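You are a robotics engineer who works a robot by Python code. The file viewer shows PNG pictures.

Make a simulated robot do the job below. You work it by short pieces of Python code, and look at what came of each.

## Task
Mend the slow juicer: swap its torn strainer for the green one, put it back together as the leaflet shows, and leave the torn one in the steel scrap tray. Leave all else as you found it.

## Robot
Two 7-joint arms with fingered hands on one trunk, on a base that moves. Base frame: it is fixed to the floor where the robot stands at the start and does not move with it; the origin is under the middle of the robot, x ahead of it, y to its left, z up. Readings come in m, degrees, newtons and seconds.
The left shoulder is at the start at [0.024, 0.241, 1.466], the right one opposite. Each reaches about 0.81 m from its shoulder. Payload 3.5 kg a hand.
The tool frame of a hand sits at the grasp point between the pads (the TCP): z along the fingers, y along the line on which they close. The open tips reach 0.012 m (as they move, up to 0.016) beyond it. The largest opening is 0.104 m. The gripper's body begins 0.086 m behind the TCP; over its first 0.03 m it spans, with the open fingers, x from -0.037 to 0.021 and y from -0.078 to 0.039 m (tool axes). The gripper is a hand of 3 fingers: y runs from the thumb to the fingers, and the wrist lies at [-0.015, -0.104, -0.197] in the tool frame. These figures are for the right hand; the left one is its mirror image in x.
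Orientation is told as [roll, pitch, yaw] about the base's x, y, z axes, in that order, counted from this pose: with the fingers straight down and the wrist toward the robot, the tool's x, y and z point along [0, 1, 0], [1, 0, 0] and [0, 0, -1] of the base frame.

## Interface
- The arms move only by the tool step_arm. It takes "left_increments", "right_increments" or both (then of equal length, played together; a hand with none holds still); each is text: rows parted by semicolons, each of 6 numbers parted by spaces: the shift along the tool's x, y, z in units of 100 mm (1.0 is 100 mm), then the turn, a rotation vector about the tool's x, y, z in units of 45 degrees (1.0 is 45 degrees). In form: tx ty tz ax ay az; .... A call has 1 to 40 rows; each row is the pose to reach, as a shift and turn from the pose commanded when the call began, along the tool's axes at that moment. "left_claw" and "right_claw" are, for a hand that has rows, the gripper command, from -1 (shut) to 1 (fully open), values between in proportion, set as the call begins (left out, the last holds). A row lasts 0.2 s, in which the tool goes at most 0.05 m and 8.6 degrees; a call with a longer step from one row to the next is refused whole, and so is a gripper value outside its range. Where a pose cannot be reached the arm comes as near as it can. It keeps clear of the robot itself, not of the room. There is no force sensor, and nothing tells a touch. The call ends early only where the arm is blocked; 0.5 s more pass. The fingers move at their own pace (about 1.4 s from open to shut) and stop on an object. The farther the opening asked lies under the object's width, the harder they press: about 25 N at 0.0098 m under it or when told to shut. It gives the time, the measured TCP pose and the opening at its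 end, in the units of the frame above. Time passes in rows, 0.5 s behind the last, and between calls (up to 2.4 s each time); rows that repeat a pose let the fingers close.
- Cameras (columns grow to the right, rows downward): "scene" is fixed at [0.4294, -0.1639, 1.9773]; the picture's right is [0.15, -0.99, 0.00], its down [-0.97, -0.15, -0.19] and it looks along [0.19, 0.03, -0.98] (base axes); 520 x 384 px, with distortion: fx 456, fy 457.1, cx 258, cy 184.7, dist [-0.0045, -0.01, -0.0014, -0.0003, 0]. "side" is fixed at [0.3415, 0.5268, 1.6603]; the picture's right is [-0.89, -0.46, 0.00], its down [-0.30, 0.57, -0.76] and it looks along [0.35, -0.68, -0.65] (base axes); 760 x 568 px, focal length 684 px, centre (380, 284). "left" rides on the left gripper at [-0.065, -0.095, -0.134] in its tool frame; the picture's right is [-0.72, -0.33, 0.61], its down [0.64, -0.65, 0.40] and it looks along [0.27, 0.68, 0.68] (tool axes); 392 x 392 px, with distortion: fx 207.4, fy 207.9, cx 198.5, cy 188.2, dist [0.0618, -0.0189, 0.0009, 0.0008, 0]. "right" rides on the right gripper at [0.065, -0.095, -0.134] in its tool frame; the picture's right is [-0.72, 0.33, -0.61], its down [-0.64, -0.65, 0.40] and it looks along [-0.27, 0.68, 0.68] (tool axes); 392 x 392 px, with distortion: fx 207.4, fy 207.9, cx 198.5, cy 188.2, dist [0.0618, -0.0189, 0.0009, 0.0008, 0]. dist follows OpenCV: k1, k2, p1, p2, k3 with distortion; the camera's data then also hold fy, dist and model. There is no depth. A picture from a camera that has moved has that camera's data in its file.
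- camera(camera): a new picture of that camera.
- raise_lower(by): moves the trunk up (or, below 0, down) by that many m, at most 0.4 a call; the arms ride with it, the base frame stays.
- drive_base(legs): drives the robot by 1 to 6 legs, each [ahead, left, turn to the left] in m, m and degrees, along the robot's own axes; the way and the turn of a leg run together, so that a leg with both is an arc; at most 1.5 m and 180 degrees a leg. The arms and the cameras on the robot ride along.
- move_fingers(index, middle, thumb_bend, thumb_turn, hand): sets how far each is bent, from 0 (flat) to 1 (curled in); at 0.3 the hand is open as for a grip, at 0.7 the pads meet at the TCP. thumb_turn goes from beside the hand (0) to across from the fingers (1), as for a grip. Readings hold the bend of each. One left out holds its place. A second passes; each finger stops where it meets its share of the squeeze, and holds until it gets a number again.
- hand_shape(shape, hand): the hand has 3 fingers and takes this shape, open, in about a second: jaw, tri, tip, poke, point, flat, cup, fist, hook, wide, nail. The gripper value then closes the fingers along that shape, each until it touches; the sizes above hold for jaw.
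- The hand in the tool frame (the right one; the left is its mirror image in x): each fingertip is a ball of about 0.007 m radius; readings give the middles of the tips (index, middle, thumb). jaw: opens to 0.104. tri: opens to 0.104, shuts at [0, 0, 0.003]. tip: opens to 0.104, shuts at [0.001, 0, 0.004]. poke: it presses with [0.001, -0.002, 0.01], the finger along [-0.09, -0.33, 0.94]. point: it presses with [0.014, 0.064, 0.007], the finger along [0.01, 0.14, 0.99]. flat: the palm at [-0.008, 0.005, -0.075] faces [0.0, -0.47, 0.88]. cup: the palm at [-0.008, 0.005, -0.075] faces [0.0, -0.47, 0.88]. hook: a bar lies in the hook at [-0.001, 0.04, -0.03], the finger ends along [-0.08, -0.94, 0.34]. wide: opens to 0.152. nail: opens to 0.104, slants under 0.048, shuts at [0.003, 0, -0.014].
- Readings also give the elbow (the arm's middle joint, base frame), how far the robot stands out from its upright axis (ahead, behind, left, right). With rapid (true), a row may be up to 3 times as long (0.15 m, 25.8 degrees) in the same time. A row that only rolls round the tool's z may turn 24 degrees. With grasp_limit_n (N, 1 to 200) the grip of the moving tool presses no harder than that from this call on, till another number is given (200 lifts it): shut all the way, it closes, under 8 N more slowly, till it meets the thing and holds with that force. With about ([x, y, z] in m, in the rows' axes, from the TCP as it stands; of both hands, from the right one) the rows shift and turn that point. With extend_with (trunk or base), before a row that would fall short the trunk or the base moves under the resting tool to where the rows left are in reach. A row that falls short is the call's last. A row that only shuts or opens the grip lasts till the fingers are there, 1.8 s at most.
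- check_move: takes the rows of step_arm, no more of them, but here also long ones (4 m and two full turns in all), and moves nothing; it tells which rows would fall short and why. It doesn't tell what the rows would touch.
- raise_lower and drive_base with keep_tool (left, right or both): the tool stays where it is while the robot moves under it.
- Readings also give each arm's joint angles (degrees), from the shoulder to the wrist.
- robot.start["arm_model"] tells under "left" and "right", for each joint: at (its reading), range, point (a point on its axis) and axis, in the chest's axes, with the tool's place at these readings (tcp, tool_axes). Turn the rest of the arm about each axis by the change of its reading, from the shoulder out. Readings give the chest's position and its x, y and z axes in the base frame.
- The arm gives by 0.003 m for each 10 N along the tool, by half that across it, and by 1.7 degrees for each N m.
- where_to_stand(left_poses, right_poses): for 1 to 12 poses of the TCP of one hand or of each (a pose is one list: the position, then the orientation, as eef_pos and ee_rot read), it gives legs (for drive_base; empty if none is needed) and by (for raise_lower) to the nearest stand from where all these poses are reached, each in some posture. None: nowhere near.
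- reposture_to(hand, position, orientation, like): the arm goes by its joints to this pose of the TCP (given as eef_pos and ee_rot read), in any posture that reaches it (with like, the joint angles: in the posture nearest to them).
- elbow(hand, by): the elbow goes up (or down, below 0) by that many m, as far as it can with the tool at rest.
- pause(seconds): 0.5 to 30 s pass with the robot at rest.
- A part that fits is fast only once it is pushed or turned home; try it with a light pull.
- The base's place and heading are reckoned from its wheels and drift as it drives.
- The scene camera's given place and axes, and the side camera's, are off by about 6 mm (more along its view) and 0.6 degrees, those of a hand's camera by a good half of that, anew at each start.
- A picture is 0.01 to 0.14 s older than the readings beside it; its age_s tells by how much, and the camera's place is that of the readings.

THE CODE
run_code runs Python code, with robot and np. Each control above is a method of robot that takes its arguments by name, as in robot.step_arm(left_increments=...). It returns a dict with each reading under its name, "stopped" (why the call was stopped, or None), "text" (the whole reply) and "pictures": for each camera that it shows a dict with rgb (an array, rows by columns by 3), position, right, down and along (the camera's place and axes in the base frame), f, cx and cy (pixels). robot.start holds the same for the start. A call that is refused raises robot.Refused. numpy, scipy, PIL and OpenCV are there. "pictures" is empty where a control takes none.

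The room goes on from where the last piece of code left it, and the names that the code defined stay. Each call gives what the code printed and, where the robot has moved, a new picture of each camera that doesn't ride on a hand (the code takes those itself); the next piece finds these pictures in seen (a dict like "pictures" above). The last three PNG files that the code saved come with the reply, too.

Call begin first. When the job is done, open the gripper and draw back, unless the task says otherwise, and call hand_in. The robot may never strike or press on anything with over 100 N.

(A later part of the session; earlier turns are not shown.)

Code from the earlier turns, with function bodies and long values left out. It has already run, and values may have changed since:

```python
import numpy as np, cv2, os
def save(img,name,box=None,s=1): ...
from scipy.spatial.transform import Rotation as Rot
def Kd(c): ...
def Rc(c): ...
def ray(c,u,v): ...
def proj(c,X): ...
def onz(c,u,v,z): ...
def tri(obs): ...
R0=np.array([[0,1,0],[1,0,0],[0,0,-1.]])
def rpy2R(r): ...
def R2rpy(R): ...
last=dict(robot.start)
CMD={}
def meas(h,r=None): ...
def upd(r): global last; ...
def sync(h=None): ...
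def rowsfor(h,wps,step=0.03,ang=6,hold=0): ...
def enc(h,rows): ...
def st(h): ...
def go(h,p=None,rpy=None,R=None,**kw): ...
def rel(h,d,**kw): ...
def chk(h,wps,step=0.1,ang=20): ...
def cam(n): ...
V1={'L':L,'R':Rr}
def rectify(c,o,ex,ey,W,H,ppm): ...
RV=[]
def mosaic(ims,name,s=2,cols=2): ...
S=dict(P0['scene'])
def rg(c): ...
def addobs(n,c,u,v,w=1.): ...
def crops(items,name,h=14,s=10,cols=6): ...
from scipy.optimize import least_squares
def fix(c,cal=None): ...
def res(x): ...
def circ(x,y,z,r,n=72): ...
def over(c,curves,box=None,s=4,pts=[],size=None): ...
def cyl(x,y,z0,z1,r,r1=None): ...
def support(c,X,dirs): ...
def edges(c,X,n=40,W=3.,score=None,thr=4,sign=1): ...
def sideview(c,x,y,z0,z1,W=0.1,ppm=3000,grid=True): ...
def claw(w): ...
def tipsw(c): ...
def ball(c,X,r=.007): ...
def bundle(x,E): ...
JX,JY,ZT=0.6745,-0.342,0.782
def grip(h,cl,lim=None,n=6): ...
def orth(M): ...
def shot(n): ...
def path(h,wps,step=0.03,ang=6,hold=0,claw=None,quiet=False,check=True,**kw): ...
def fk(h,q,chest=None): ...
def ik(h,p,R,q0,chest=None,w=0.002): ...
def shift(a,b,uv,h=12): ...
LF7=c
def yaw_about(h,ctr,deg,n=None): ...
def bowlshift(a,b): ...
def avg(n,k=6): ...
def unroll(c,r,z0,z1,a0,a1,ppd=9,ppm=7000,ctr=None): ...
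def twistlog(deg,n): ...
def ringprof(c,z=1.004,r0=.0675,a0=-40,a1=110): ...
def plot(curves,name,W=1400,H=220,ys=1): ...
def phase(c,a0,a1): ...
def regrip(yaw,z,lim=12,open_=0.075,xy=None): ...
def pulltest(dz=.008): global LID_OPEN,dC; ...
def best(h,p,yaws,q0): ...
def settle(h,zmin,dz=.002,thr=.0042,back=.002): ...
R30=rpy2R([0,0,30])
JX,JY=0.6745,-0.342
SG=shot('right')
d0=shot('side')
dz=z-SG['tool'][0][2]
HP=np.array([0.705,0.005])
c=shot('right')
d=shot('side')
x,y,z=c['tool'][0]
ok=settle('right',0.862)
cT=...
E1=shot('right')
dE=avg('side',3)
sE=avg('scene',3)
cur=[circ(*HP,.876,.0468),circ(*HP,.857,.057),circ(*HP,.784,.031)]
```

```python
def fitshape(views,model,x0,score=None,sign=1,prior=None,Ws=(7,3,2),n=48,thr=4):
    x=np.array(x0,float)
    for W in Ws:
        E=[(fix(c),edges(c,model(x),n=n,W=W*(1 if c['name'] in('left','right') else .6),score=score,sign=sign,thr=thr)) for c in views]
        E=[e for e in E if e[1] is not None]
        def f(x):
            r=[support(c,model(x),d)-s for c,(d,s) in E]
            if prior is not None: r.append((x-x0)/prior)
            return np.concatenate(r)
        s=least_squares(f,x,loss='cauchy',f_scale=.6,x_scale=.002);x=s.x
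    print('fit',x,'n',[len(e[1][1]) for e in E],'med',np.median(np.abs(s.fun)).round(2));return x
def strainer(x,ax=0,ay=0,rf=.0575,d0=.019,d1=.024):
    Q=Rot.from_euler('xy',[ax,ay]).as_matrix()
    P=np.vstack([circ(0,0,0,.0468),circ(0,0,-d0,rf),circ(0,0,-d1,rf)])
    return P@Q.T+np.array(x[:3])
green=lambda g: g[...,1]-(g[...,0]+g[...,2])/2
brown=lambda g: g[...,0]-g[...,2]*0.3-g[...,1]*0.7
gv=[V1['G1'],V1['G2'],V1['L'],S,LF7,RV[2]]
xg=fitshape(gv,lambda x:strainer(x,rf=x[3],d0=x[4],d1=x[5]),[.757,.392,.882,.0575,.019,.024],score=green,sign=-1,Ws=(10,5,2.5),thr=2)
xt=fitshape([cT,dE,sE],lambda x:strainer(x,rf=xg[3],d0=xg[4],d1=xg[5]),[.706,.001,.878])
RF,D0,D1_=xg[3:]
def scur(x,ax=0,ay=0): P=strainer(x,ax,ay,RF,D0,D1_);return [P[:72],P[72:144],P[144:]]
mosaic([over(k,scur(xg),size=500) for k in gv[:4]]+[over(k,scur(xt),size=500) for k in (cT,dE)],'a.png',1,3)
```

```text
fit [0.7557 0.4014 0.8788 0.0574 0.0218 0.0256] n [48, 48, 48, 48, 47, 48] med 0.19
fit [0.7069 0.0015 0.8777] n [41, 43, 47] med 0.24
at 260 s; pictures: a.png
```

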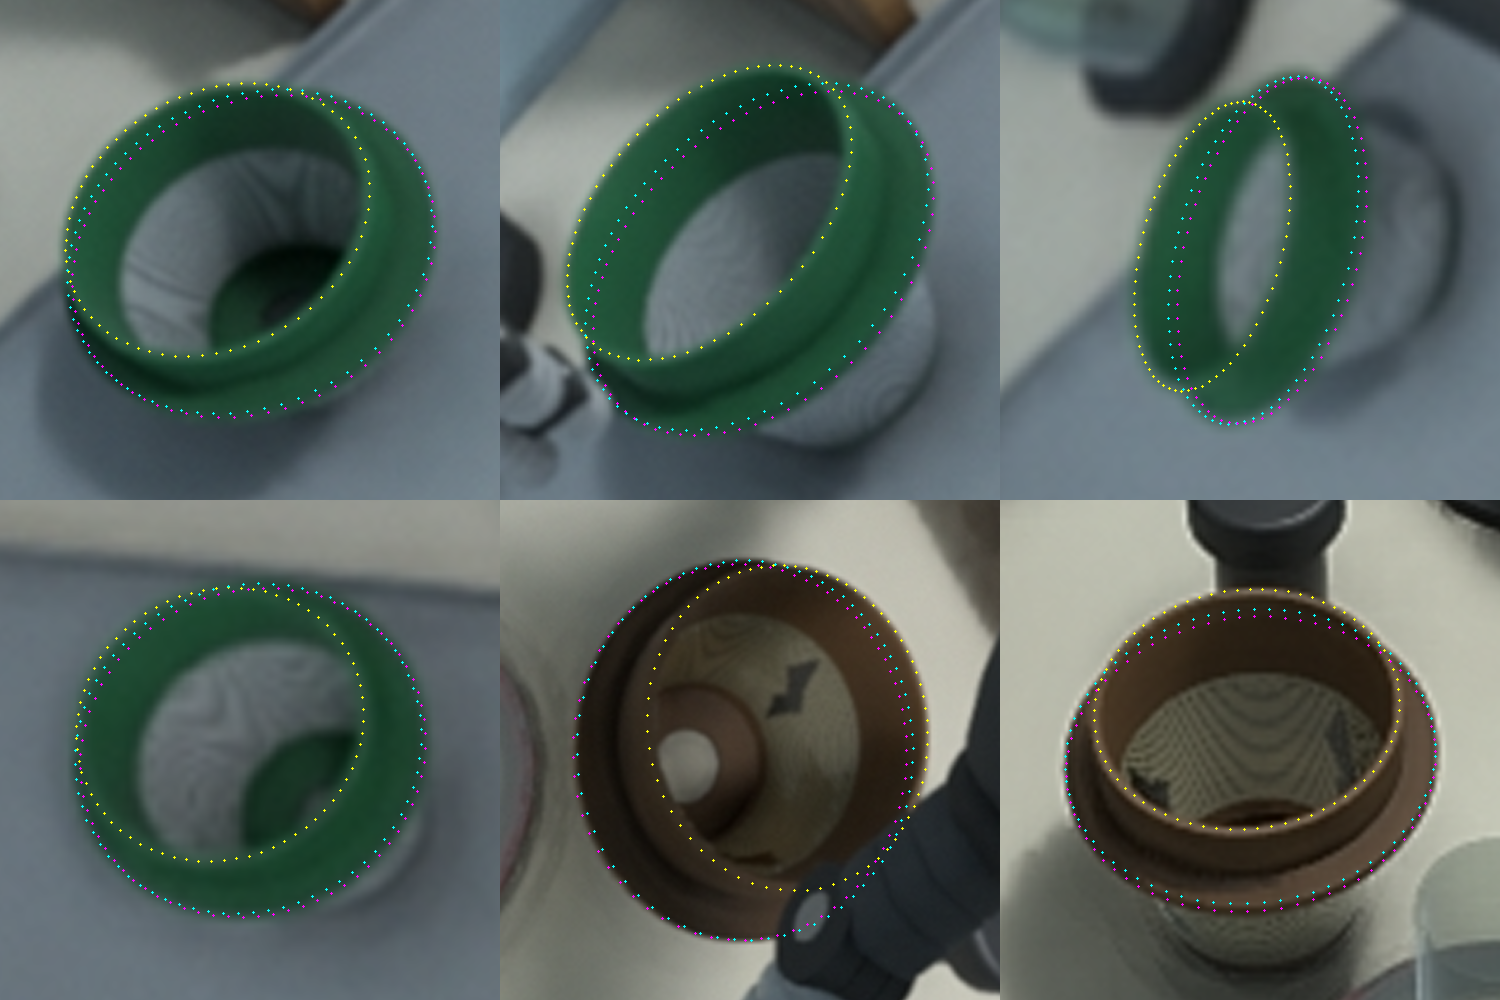

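```python
def fullopen(h):
    upd(robot.hand_shape(shape='wide',hand=h));upd(robot.hand_shape(shape='jaw',hand=h));print(last[h+'_fingertips'])
go('left',[0.62,0.28,1.03],[0,0,0],quiet=True)
fullopen('left')
path('left',[([xt[0],xt[1]-.0012,1.02],R0),([xt[0],xt[1]-.0012,0.91],R0)],hold=2,step=.025)
c=shot('left');d=shot('side');T=tipsw(c);print(T)
x2=fitshape([c],lambda x:strainer(x,0,0,RF,D0,D1_),xt,prior=np.array([1,1,.0002]))
mosaic([over(k,scur(xt)+[ball(k,t) for t in T],size=780) for k in (c,d)],'a.png',1,2)
```

```text
[[-0.0061, 0.0578, 0.0026], [0.0107, 0.0611, 0.0033], [-0.0023, -0.0608, 0.0009]]
left t 266.8 pos [0.7101, -0.0004, 0.9077] rot [-0.3, -0.2, 0.0] w 0.0973 bend [0.32, 0.3, 0.11, 0.98] q [30.1, 13.8, -45.0, 87.4, 3.2, -71.0, 45.8]
   err mm [ 3.2 -0.7 -2.3] deg [-0.3 -0.2 -0. ] elbow [0.3913, 0.1965, 1.0912]
[[ 0.7671 -0.0062  0.9055]
 [ 0.7676  0.0106  0.9043]
 [ 0.6508 -0.0003  0.9075]]
fit [0.7059 0.0008 0.8777] n [35] med 0.15
at 268 s; pictures: scene, side, a.png
```

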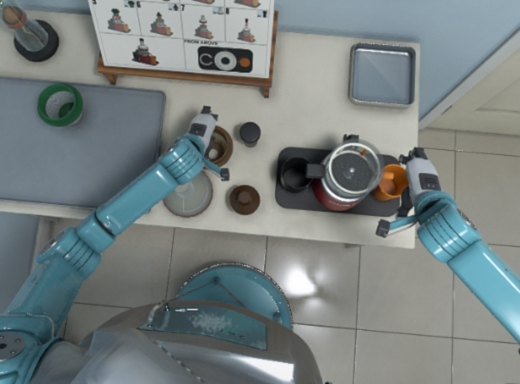

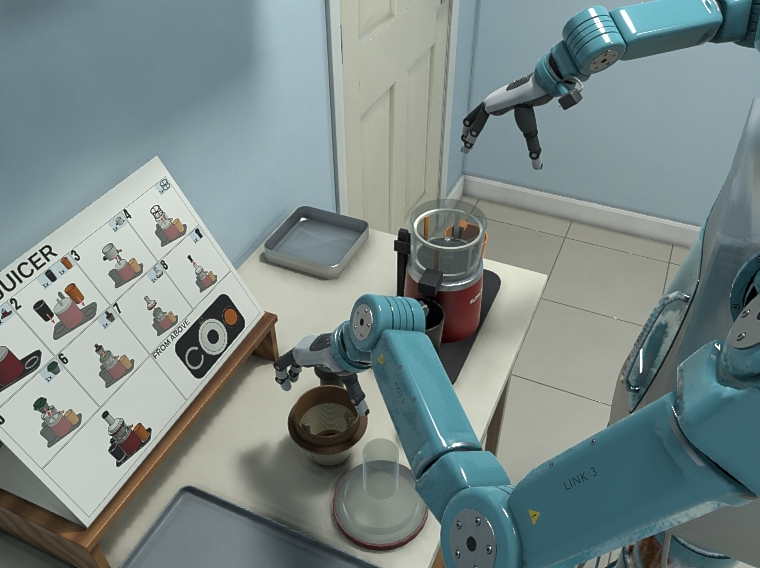

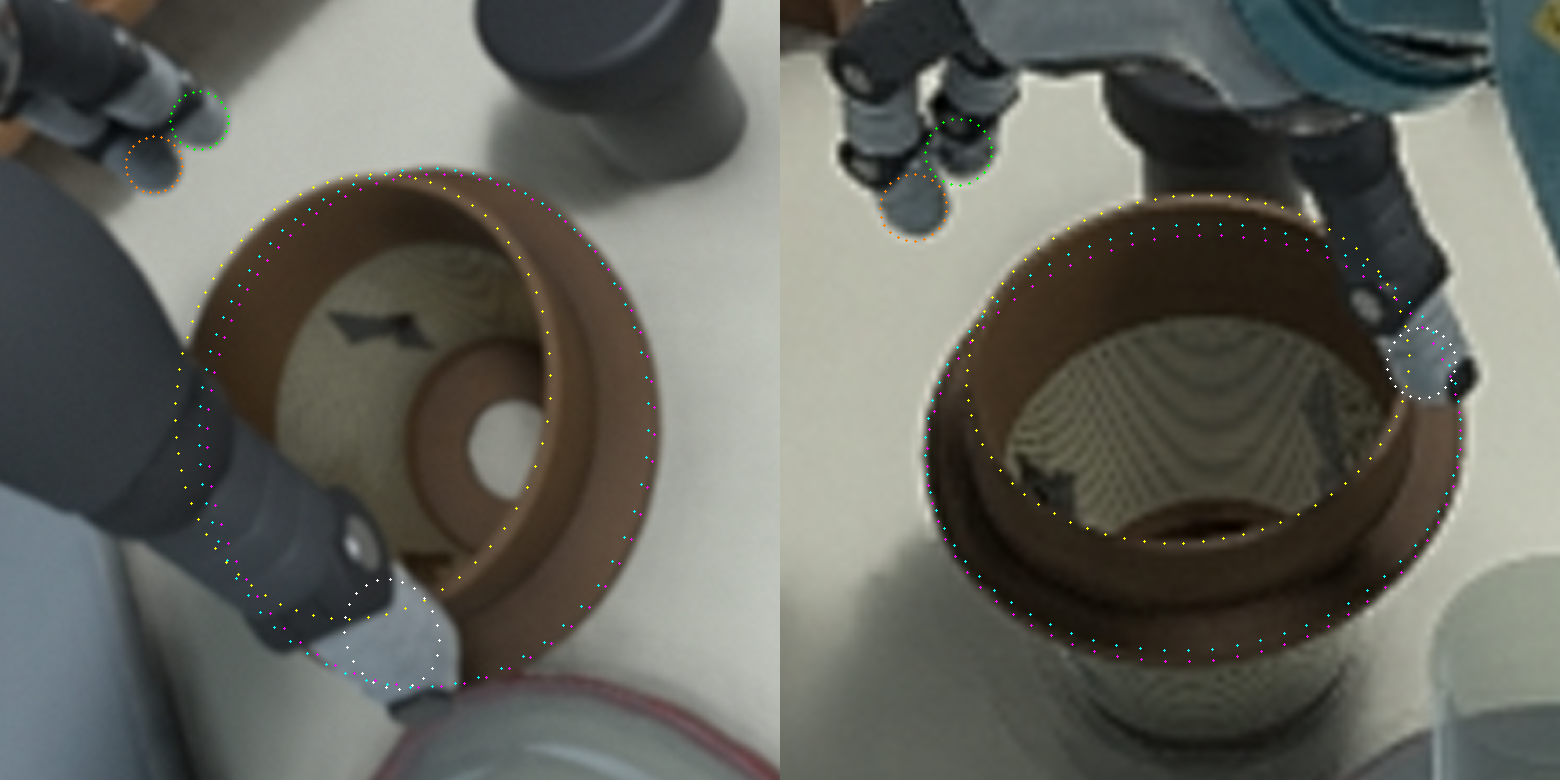

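```python
upd(robot.hand_shape(shape='wide',hand='left'))
ims=[]
for cl in (.55,.2):
    grip('left',cl,n=3);d=shot('side');ims.append(over(d,[],box=(260,320,390,450),size=500))
grip('left',.55,n=3);d=shot('side');ims.append(over(d,[],box=(260,320,390,450),size=500))
mosaic(ims,'a.png',1,3)
```

```text
left t 273.1 pos [0.7102, -0.0002, 0.9079] rot [-0.3, -0.2, 0.0] w 0.1186 bend [0.27, 0.26, 0.08, 0.97] q [30.1, 13.8, -44.9, 87.5, 3.2, -71.0, 45.8]
   err mm [ 3.3 -0.5 -2.1] deg [-0.3 -0.2 -0. ] elbow [0.3913, 0.1965, 1.0912]
   tips [[-0.0057, 0.0654, -0.0011], [0.0107, 0.0657, 0.0003], [0.0005, -0.0656, -0.0021]]
left t 274.7 pos [0.7102, -0.0002, 0.9079] rot [-0.3, -0.2, 0.0] w 0.0911 bend [0.34, 0.35, 0.36, 0.98] q [30.1, 13.8, -44.9, 87.5, 3.2, -71.0, 45.8]
   err mm [ 3.3 -0.5 -2.1] deg [-0.3 -0.2 -0. ] elbow [0.3913, 0.1965, 1.0912]
   tips [[-0.0061, 0.0522, 0.0035], [0.0109, 0.0526, 0.0037], [-0.0004, -0.0525, 0.0029]]
left t 276.1 pos [0.7102, -0.0002, 0.9079] rot [-0.3, -0.2, 0.0] w 0.1193 bend [0.27, 0.26, 0.05, 0.98] q [30.1, 13.8, -44.9, 87.5, 3.2, -71.0, 45.8]
   err mm [ 3.3 -0.5 -2.1] deg [-0.3 -0.2 -0. ] elbow [0.3913, 0.1965, 1.0912]
   tips [[-0.0057, 0.0661, -0.001], [0.0105, 0.0655, -0.0003], [0.0005, -0.0658, -0.0031]]
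at 276 s; pictures: scene, side, a.png
```

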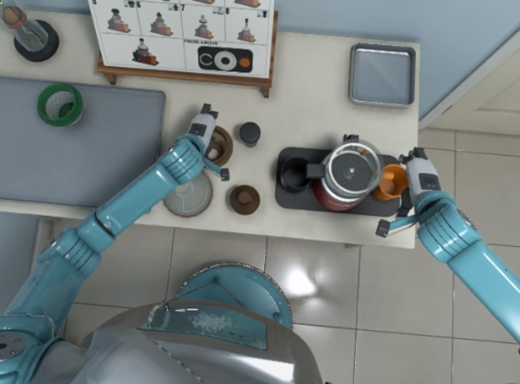

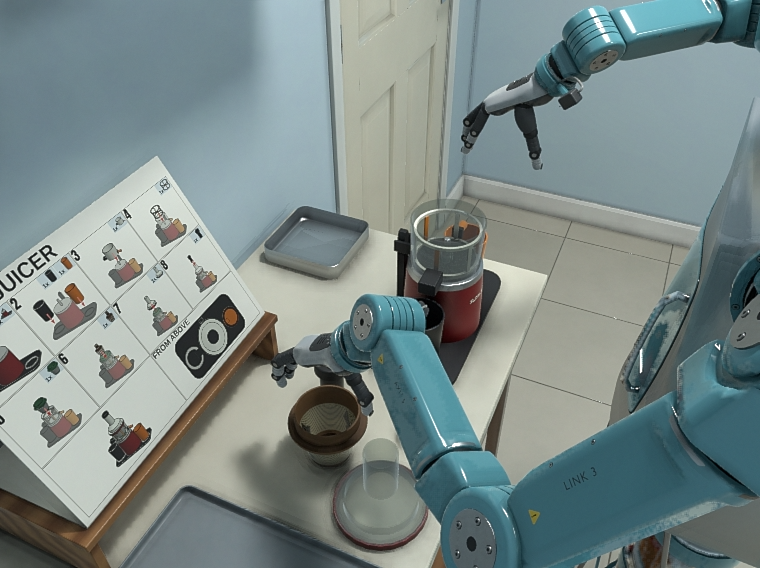

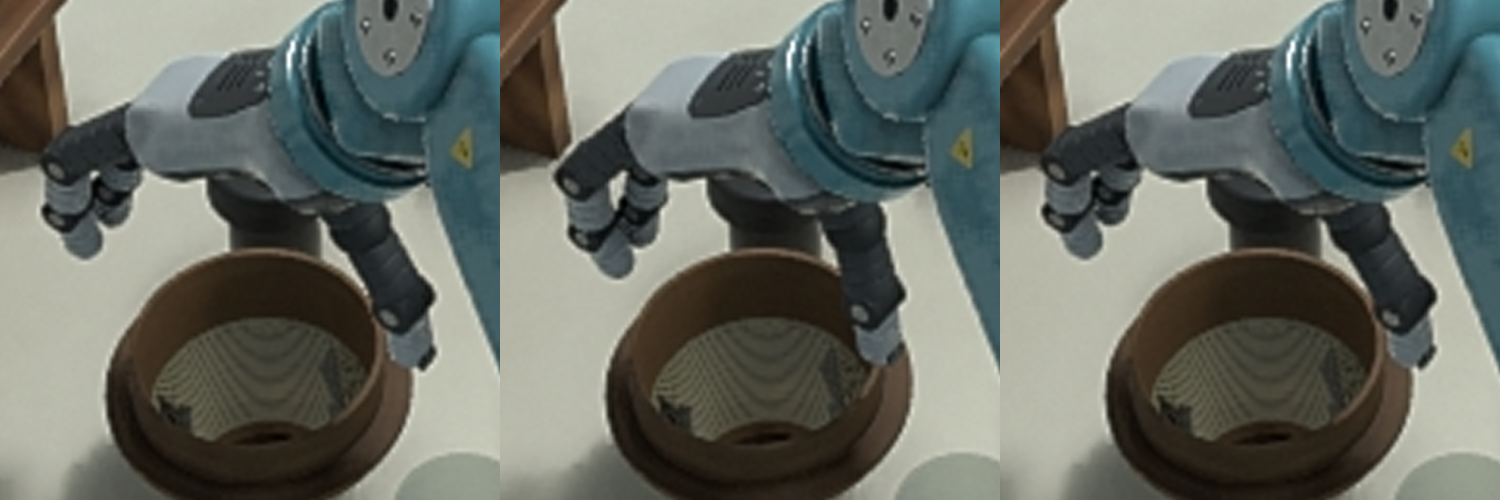

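```python
def goto_meas(h,p,R=None,step=.008,it=2,tol=.0007):
    p=np.array(p,float);c=shot(h);e=c['tool'][0]-CMD[h][0]
    go(h,p-e,R=R,step=step,hold=2,quiet=True)
    for i in range(it):
        c=shot(h);e=c['tool'][0]-p
        if np.abs(e).max()<tol*1.5: break
        go(h,CMD[h][0]-e*.8,hold=2,quiet=True,check=False)
    c=shot(h);print('at',c['tool'][0],'err',((c['tool'][0]-p)*1000).round(1),last[h+'_ee_rot']);return c
c=goto_meas('left',[.7065,.0000,.8725])
grip('left',-1,12)
c=shot('left');print(tipsw(c))
rel('left',[0,0,.03],step=.005,hold=2)
c=shot('left');d=shot('side');p=c['tool'][0]
def inhand(views,score=None,sign=1,thr=4):
    p=views[0]['tool'][0]
    x=fitshape(views,lambda x:strainer(x,x[3],x[4],RF,D0,D1_),[p[0],p[1],p[2]+.005,0,0],score=score,sign=sign,thr=thr,Ws=(8,4,2))
    print('  offset mm',((x[:3]-p)*1000).round(1),'tilt deg',np.degrees(x[3:]).round(1));return x
x=inhand([c,d])
mosaic([over(k,scur(x,*x[3:]),size=780) for k in (c,d)],'a.png',1,2)
```

```text
at [ 0.7069 -0.0005  0.8731] err [ 0.4 -0.5  0.6] [-0.2, -0.2, 0.0]
left t 281.2 pos [0.7065, -0.0009, 0.8728] rot [-0.3, -0.2, 0.0] w 0.092 bend [0.35, 0.35, 0.34, 0.98] q [28.4, 12.7, -45.6, 81.8, 0.9, -64.9, 46.9]
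   err mm [ 1.3 -1.3 -1.2] deg [-0.3 -0.2 -0. ] elbow [0.3847, 0.1909, 1.0875]
   tips [[-0.0054, 0.0529, 0.0045], [0.0109, 0.0523, 0.0037], [-0.0005, -0.0535, 0.0036]]
[[ 0.7599 -0.0061  0.8689]
 [ 0.7593  0.0102  0.8696]
 [ 0.6535 -0.0013  0.8695]]
left t 282.9 pos [0.7071, 0.0007, 0.9024] rot [-0.2, -0.1, 0.0] w 0.092 bend [0.35, 0.35, 0.34, 0.98] q [29.9, 14.2, -45.8, 87.0, 3.1, -70.1, 46.6]
   err mm [ 1.9  0.3 -1.6] deg [-0.2 -0.1 -0. ] elbow [0.3892, 0.1972, 1.0902]
fit [ 0.7049  0.0022  0.9066 -0.0016  0.0004] n [38, 43] med 0.26
  offset mm [-2.2  1.1  3.8] tilt deg [-0.1  0. ]
at 283 s; pictures: scene, side, a.png
```

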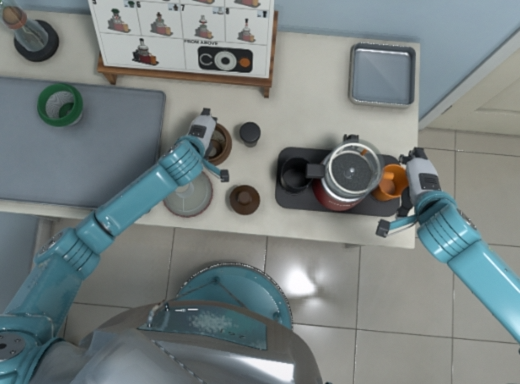

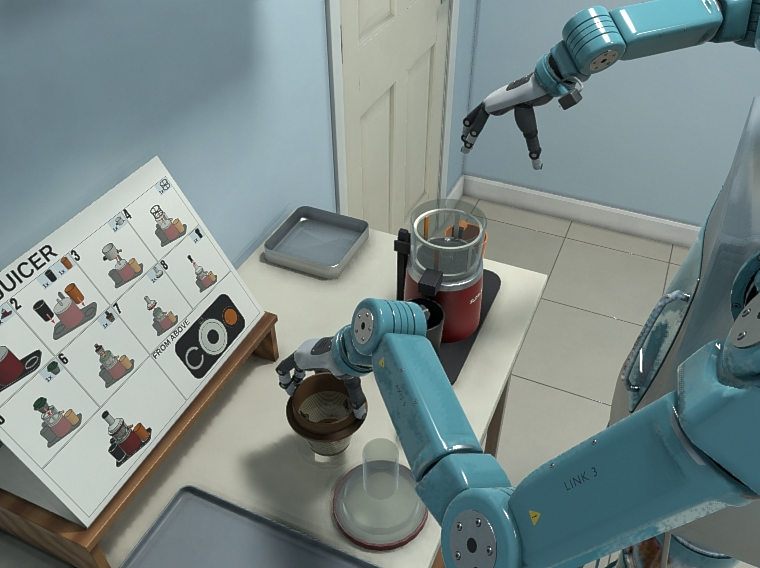

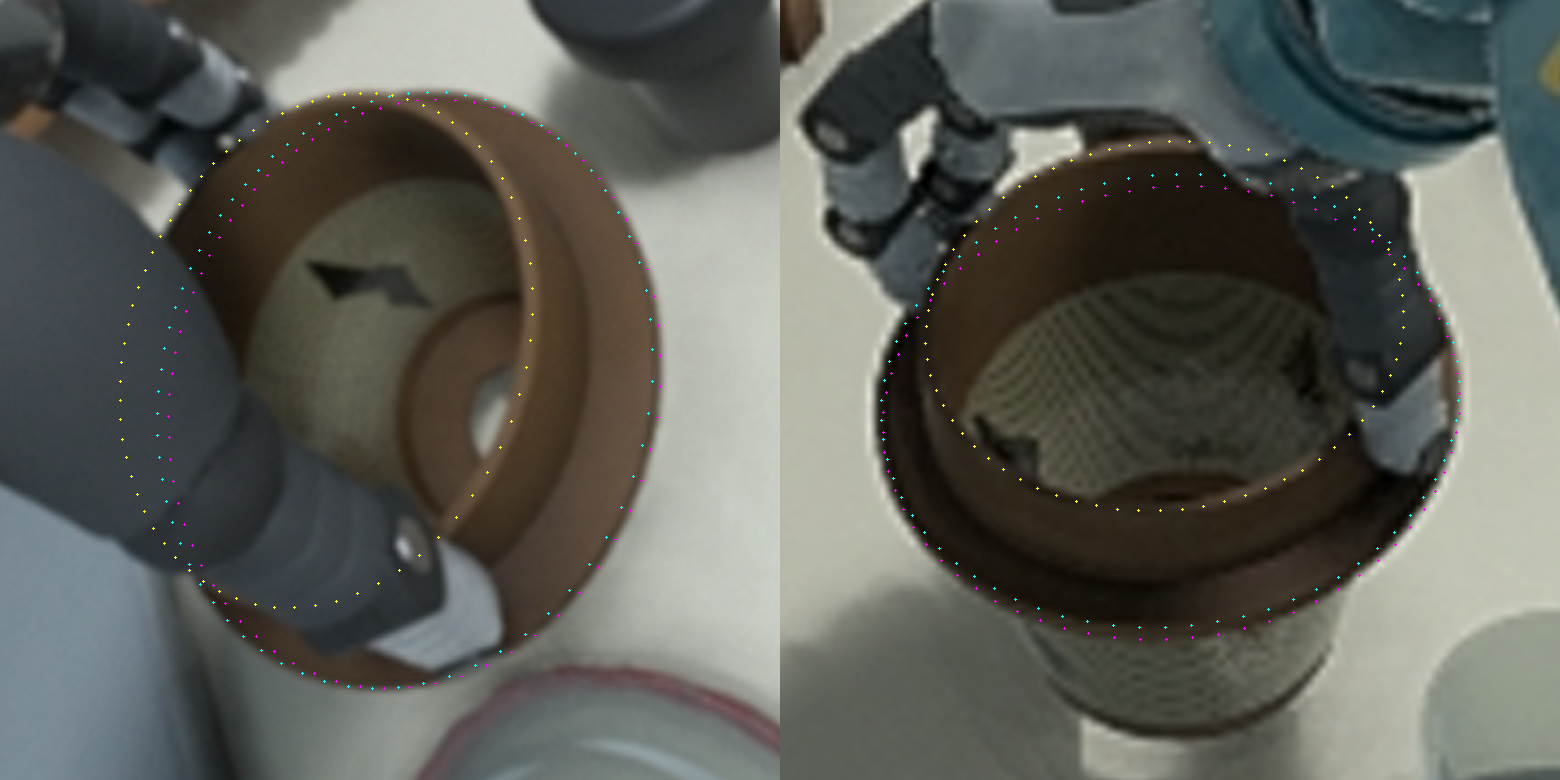

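```python
MP_=np.array([0.67,0.24])
path('left',[([.707,0.0,1.0],R0),([.70,0.14,1.0],R0),([*MP_,0.97],R0),([*MP_,0.886],R0)],step=.02,hold=2)
ok=settle('left',0.866,thr=.0032);print(ok)
if ok:
    TORN_PARK=shot('left')
    grip('left',.55,n=4)
    rel('left',[0,0,.06],step=.012,quiet=True)
    cTm=shot('left')
    path('left',[([.70,.32,.96],R0),([xg[0],xg[1]-.0012,.95],R0),([xg[0],xg[1]-.0012,.91],R0)],step=.02,hold=2)
    c=shot('left');T=tipsw(c);print(T)
    xg2=fitshape([c],lambda x:strainer(x,0,0,RF,D0,D1_),xg[:3],prior=np.array([1,1,.0002]),score=green,sign=-1,thr=2)
    mosaic([over(c,scur(xg)+[ball(c,t) for t in T],size=780),over(cTm,scur([*MP_,.879]),size=780)],'a.png',1,2)
```

```text
left t 288.3 pos [0.6688, 0.2406, 0.8838] rot [-0.3, -0.2, 0.0] w 0.0926 bend [0.34, 0.35, 0.35, 0.98] q [12.5, 42.7, -25.3, 94.1, 26.8, -51.6, 27.8]
   err mm [-1.2  0.6 -2.2] deg [-0.3 -0.2 -0. ] elbow [0.3018, 0.3396, 1.123]
  cmd 0.8840 meas 0.8816 0.0926 [-0.3, -0.2, 0.0]
  cmd 0.8820 meas 0.8801 0.0926 [-0.3, -0.2, 0.0]
  cmd 0.8800 meas 0.8782 0.0926 [-0.3, -0.2, 0.0]
  cmd 0.8780 meas 0.8775 0.0926 [-0.3, -0.2, 0.1]
  cmd 0.8760 meas 0.8771 0.0925 [-0.2, -0.3, 0.2]
  cmd 0.8740 meas 0.8764 0.0923 [-0.2, -0.4, 0.1]
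  cmd 0.8720 meas 0.8761 0.0921 [-0.3, -0.6, 0.1]
True
left t 294.6 pos [0.6699, 0.2391, 0.8724] rot [-0.4, 0.0, 0.0] w 0.1145 bend [0.26, 0.26, 0.1, 0.98] q [12.5, 41.5, -25.8, 92.0, 25.9, -49.9, 27.4]
   err mm [-0.1 -0.9 -1.6] deg [-0.4  0.   0. ] elbow [0.2989, 0.3345, 1.1173]
   tips [[-0.0055, 0.064, 0.0005], [0.011, 0.0658, 0.0005], [0.0005, -0.0656, -0.0014]]
left t 298.9 pos [0.7548, 0.3996, 0.9078] rot [-0.4, 0.0, 0.0] w 0.1145 bend [0.26, 0.26, 0.1, 0.98] q [37.5, 41.9, -23.4, 48.9, 58.8, -44.5, -17.8]
   err mm [-0.9 -0.6 -2.2] deg [-0.4  0.   0. ] elbow [0.3897, 0.3382, 1.1717]
[[0.8184 0.3945 0.9075]
 [0.8202 0.411  0.9074]
 [0.6888 0.4005 0.9093]]
fit [0.7554 0.4003 0.8789] n [35] med 0.41
at 299 s; pictures: scene, side, a.png
```

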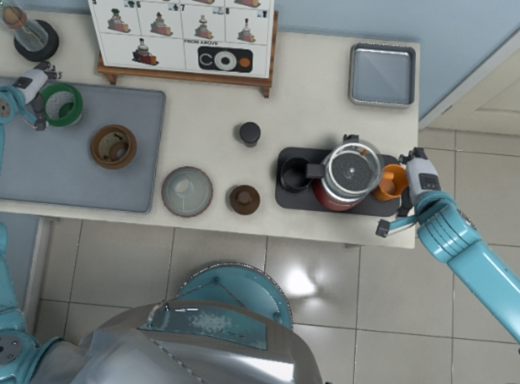

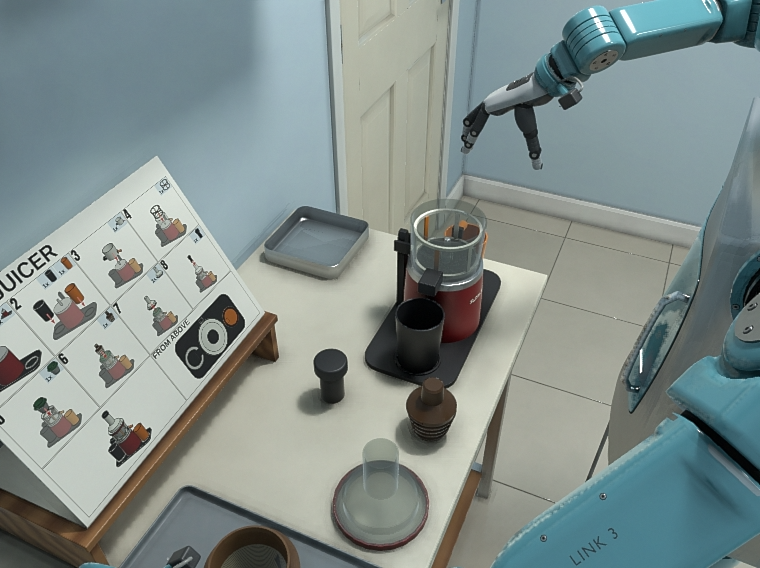

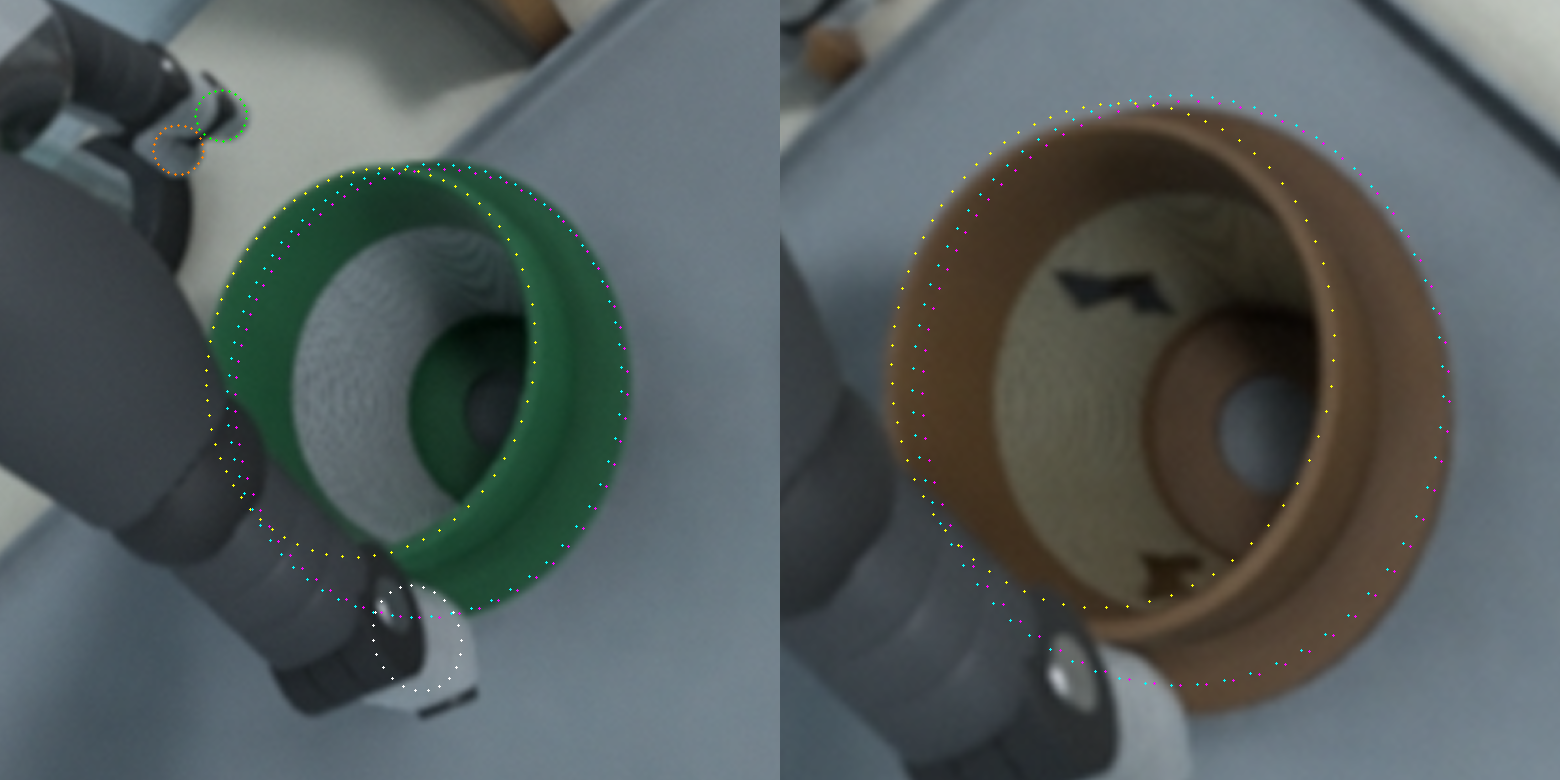

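```python
c=goto_meas('left',[.7558,.3995,.8745])
grip('left',-1,12)
rel('left',[0,0,.03],step=.005,hold=2)
c=shot('left');s=shot('scene')
x=inhand([c],score=green,sign=-1,thr=2)
mosaic([over(k,scur(x,*x[3:]),size=780) for k in (c,s)],'a.png',1,2)
```

```text
at [0.7559 0.3998 0.8745] err [0.1 0.3 0. ] [-0.4, 0.0, 0.0]
left t 302.6 pos [0.7564, 0.3996, 0.8741] rot [-0.2, 0.1, 0.1] w 0.0929 bend [0.39, 0.39, 0.31, 0.98] q [40.4, 37.3, -23.2, 37.5, 61.5, -40.0, -26.7]
   err mm [-0.7 -0.1 -2.5] deg [-0.2  0.1  0.1] elbow [0.4093, 0.3155, 1.1668]
   tips [[-0.0059, 0.046, 0.0053], [0.0125, 0.0473, 0.0038], [0.0002, -0.0589, 0.0018]]
left t 304.3 pos [0.7558, 0.3998, 0.9024] rot [-0.4, -0.1, 0.1] w 0.0903 bend [0.38, 0.39, 0.21, 0.97] q [38.1, 41.0, -23.2, 47.1, 58.7, -44.0, -19.0]
   err mm [-1.3  0.1 -4.2] deg [-0.4 -0.1  0.1] elbow [0.3943, 0.3332, 1.1698]
fit [ 0.7507  0.4021  0.9091 -0.0413 -0.0091] n [38] med 0.19
  offset mm [-5.4  1.7  6. ] tilt deg [-2.4 -0.5]
at 304 s; pictures: scene, side, a.png
```

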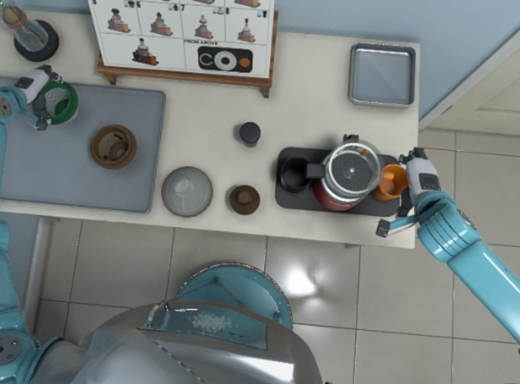

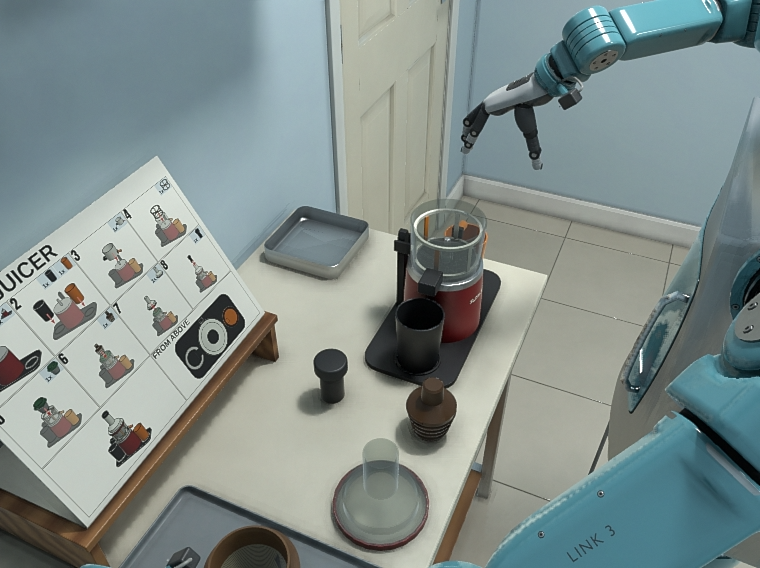

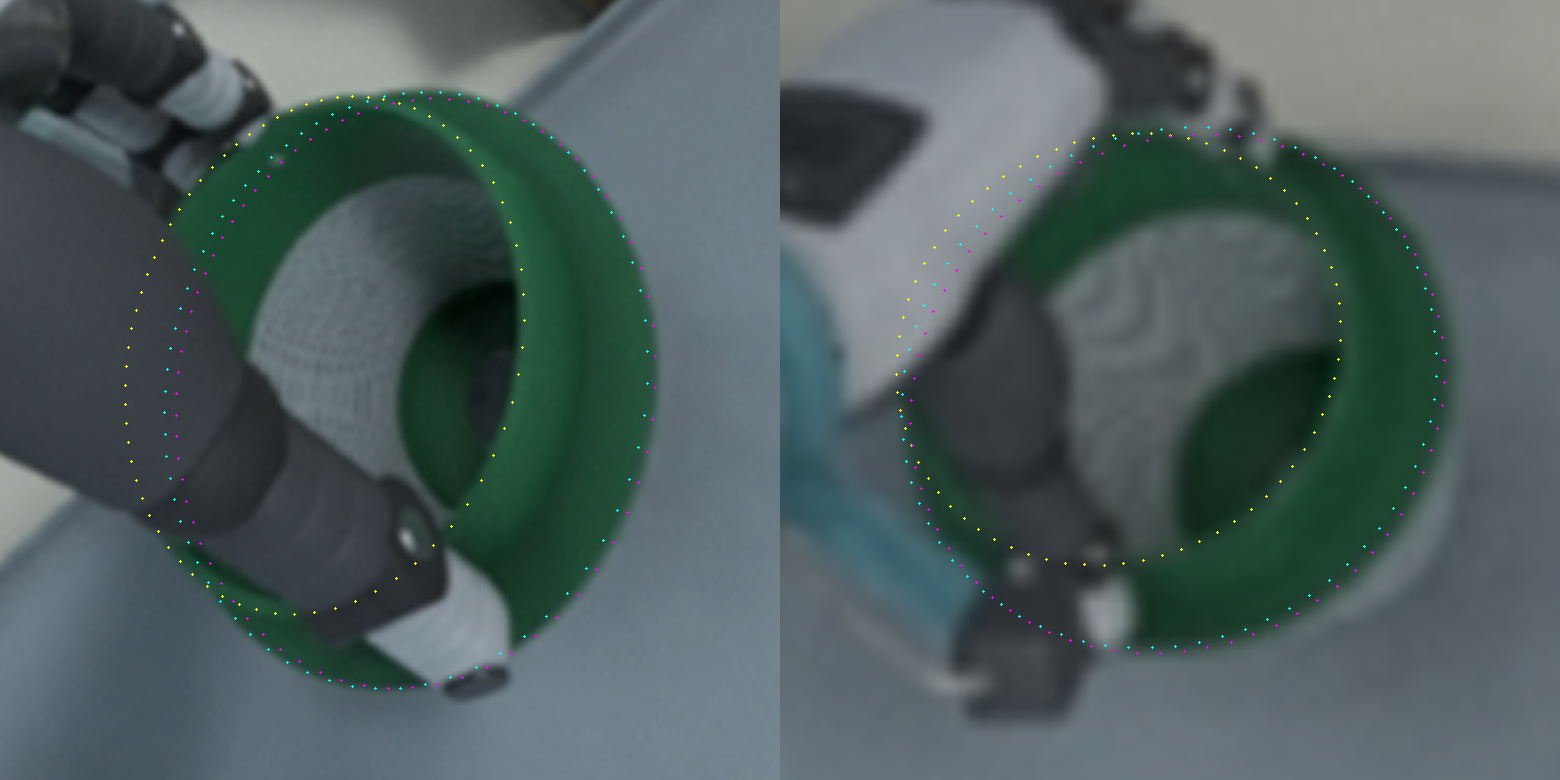

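```python
Hl=np.array([.711,.001])
path('left',[([.755,.40,1.01],R0),([.73,.25,1.02],R0),([*Hl,1.01],R0),([*Hl,0.895],R0)],step=.018,hold=2)
c=shot('left');d=shot('side')
x=inhand([c,d],score=green,sign=-1,thr=2)
mosaic([over(k,scur(x,*x[3:]),size=780) for k in (c,d)],'a.png',1,2)
```

```text
left t 312.0 pos [0.7123, 0.0013, 0.8957] rot [-0.4, -0.1, 0.0] w 0.0911 bend [0.39, 0.39, 0.2, 0.98] q [32.1, 15.2, -48.7, 84.2, 4.7, -67.9, 48.9]
   err mm [1.3 0.3 0.7] deg [-0.4 -0.1 -0. ] elbow [0.3975, 0.2025, 1.0975]
fit [ 0.7071  0.0038  0.9001 -0.0652 -0.011 ] n [37, 31] med 0.31
  offset mm [-5.4  2.6  4.7] tilt deg [-3.7 -0.6]
at 312 s; pictures: scene, side, a.png
```

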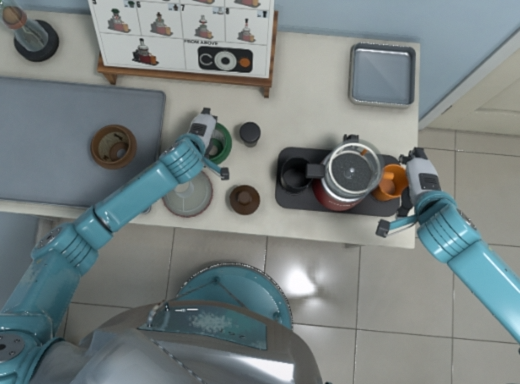

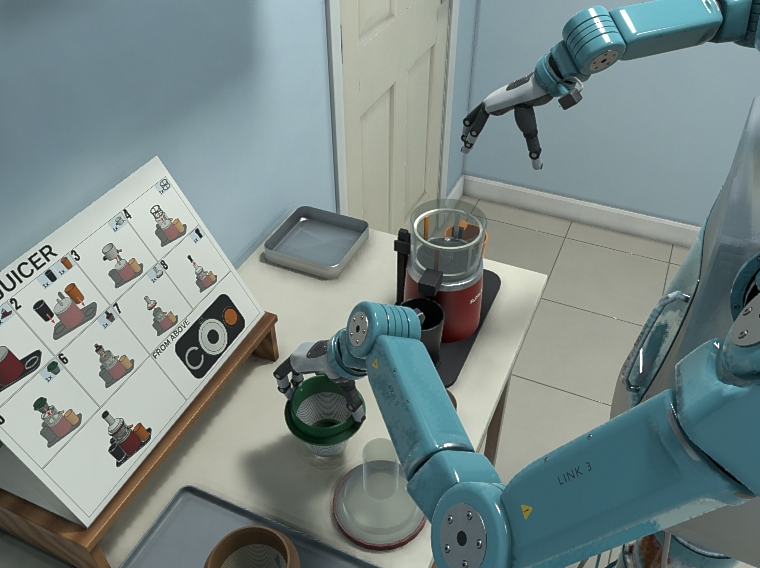

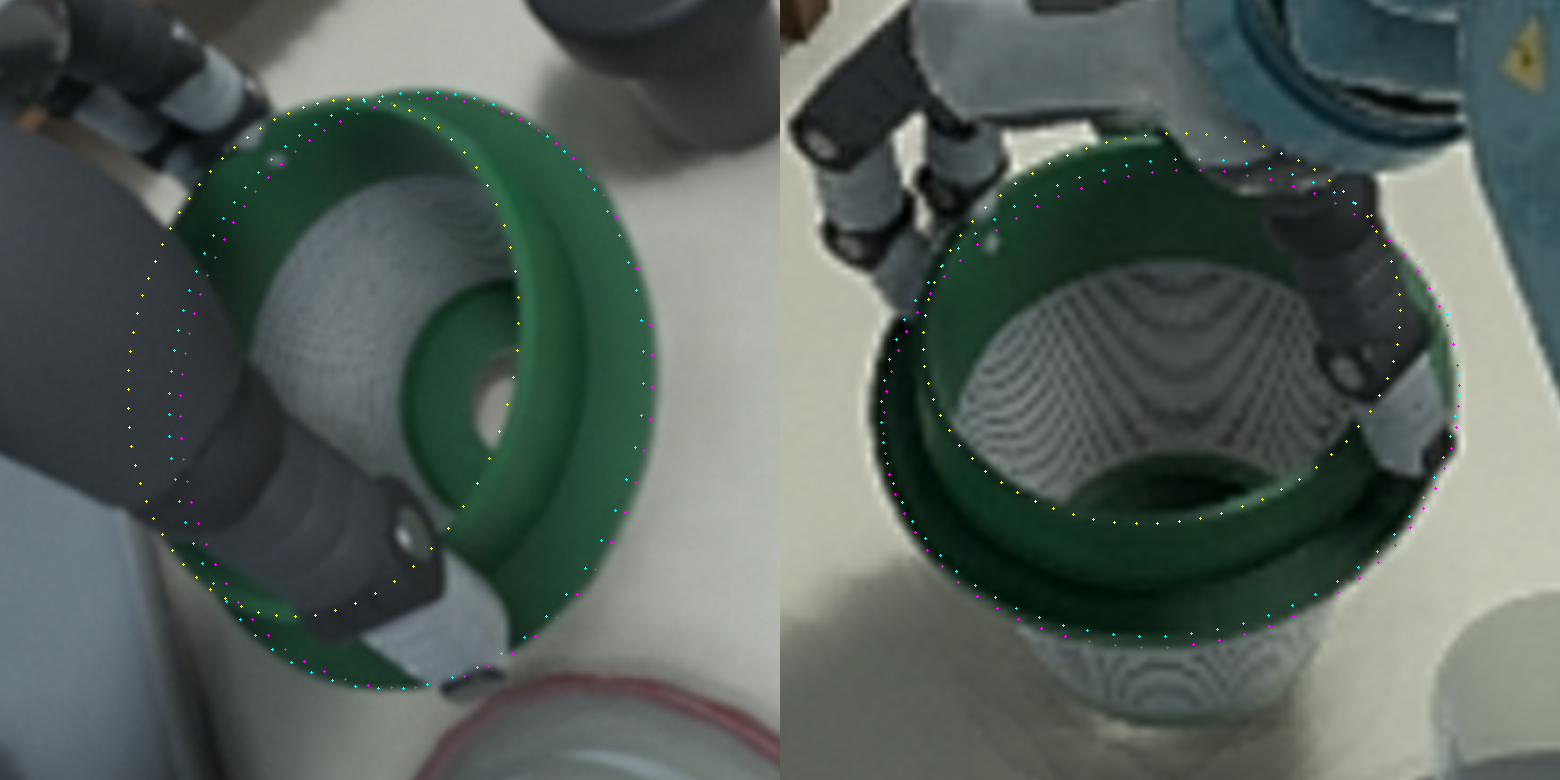

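```python
Rl=rpy2R([3,0,0])
go('left',[.711,.0,.882],R=Rl,step=.005,quiet=True,hold=2)
ok=settle('left',0.862,thr=.0035);print(ok)
if ok:
    grip('left',.55,n=4)
    rel('left',[0,0,.06],step=.012,quiet=True,hold=2)
    cG=shot('left')
    path('left',[([.70,.02,1.0],R0),([.62,.25,1.0],R0),([.55,.45,.98],R0)],hold=1)
    dG=shot('side');sG=shot('scene')
    xh=fitshape([cG,dG,sG],lambda x:strainer(x,0,0,RF,D0,D1_),[.706,.001,.878],score=green,sign=-1,thr=2)
    mosaic([over(k,scur(xh),size=520) for k in (cG,dG,sG)],'a.png',1,3)
```

```text
cmd 0.8800 meas 0.8792 0.0911 [2.5, -0.1, 0.1]
  cmd 0.8780 meas 0.8768 0.0911 [2.5, -0.1, 0.1]
  cmd 0.8760 meas 0.8735 0.0911 [2.5, -0.1, 0.1]
  cmd 0.8740 meas 0.8720 0.0912 [2.5, -0.1, 0.1]
  cmd 0.8720 meas 0.8715 0.0914 [2.5, -0.1, 0.1]
  cmd 0.8700 meas 0.8716 0.0921 [2.5, -0.1, 0.1]
  cmd 0.8680 meas 0.8717 0.0912 [2.5, -0.1, 0.0]
True
left t 319.9 pos [0.7117, 0.0, 0.8693] rot [2.5, -0.1, 0.1] w 0.117 bend [0.27, 0.26, 0.11, 0.98] q [32.5, 13.3, -51.7, 78.6, 1.3, -65.4, 50.9]
   err mm [ 0.7  0.  -0.7] deg [-0.5 -0.1  0.1] elbow [0.3991, 0.1925, 1.0962]
   tips [[-0.0059, 0.0657, -0.0003], [0.0108, 0.0655, -0.0003], [-0.0001, -0.0657, -0.0017]]
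left t 325.8 pos [0.5476, 0.4485, 0.9779] rot [-0.4, 0.0, 0.4] w 0.117 bend [0.27, 0.26, 0.11, 0.98] q [-10.0, 103.9, -39.1, 99.9, 30.9, -1.1, 70.5]
   err mm [-2.4 -1.5 -2.1] deg [-0.4 -0.   0.4] elbow [0.2675, 0.4399, 1.3892]
fit [0.7063 0.0022 0.8765] n [41, 48, 48] med 0.23
at 326 s; pictures: scene, side, a.png
```

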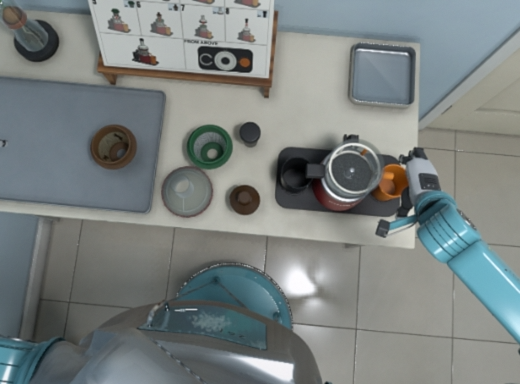

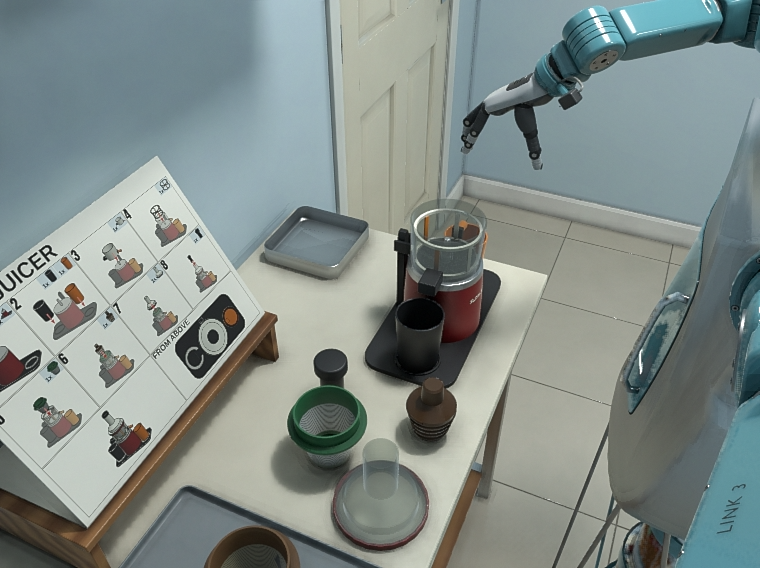

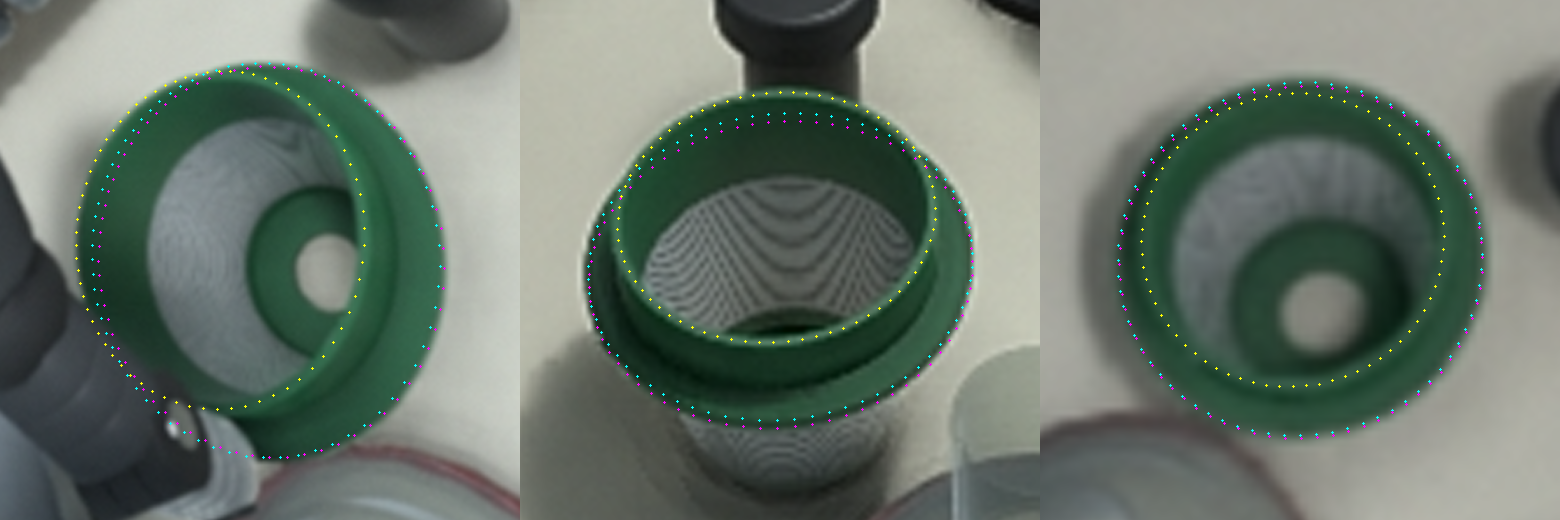

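```python
upd(robot.hand_shape(shape='wide',hand='right'))
off=R30@np.array([.0015,0,0])
path('right',[([0.64,-0.22,1.12],rpy2R([0,0,15])),([xh[0]+off[0],xh[1]+off[1],1.04],R30),([xh[0]+off[0],xh[1]+off[1],.91],R30)],hold=2,claw=.55,step=.025)
c=shot('right');print(c['tips'])
x2=fitshape([c],lambda x:strainer(x,0,0,RF,D0,D1_),xh,prior=np.array([1,1,.0002]),score=green,sign=-1,thr=2)
xm=(x2+xh)/2
c=goto_meas('right',[xm[0]+off[0],xm[1]+off[1],.8715])
grip('right',-1,12)
rel('right',[0,0,.03],step=.005,hold=2)
c=shot('right');d=shot('side')
x=inhand([c,d],score=green,sign=-1,thr=2)
mosaic([over(k,scur(x,*x[3:]),size=780) for k in (c,d)],'a.png',1,2)
```

```text
right t 332.3 pos [0.7068, 0.0024, 0.9106] rot [0.0, 0.0, 30.0] w 0.117 bend [0.27, 0.26, 0.09, 0.98] q [59.8, -2.8, -87.5, 59.3, 32.3, -48.9, 47.6]
   err mm [ 1.3 -1.1  0.6] deg [0. 0. 0.] elbow [0.4861, -0.2939, 1.1844]
[[ 0.0063  0.0653 -0.001 ]
 [-0.0112  0.0662  0.    ]
 [ 0.0003 -0.066  -0.0018]]
fit [0.7079 0.0027 0.8765] n [34] med 0.23
at [0.7061 0.0044 0.8715] err [-0.2  0.7 -0. ] [0.0, 0.0, 30.0]
right t 337.6 pos [0.7061, 0.0049, 0.8735] rot [0.0, -0.1, 30.0] w 0.0979 bend [0.35, 0.39, 0.33, 0.98] q [56.3, -6.7, -88.0, 49.0, 31.0, -42.1, 45.5]
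   err mm [-0.1  1.1  2.8] deg [ 0.  -0.1 -0. ] elbow [0.4763, -0.2759, 1.1719]
   tips [[0.0057, 0.0489, 0.0063], [-0.0109, 0.0471, 0.0035], [-0.0007, -0.0592, 0.0015]]
right t 339.3 pos [0.7062, 0.0029, 0.9019] rot [0.0, -0.1, 30.0] w 0.0978 bend [0.35, 0.4, 0.33, 0.98] q [59.5, -3.6, -88.4, 57.2, 32.3, -47.3, 47.8]
   err mm [ 0.  -0.9  1.2] deg [ 0.  -0.1 -0. ] elbow [0.4839, -0.2865, 1.1811]
fit [ 0.7016  0.0003  0.9079 -0.056  -0.0042] n [34, 23] med 0.14
  offset mm [-4.5 -3.   5.2] tilt deg [-3.2 -0.2]
at 339 s; pictures: scene, side, a.png
```

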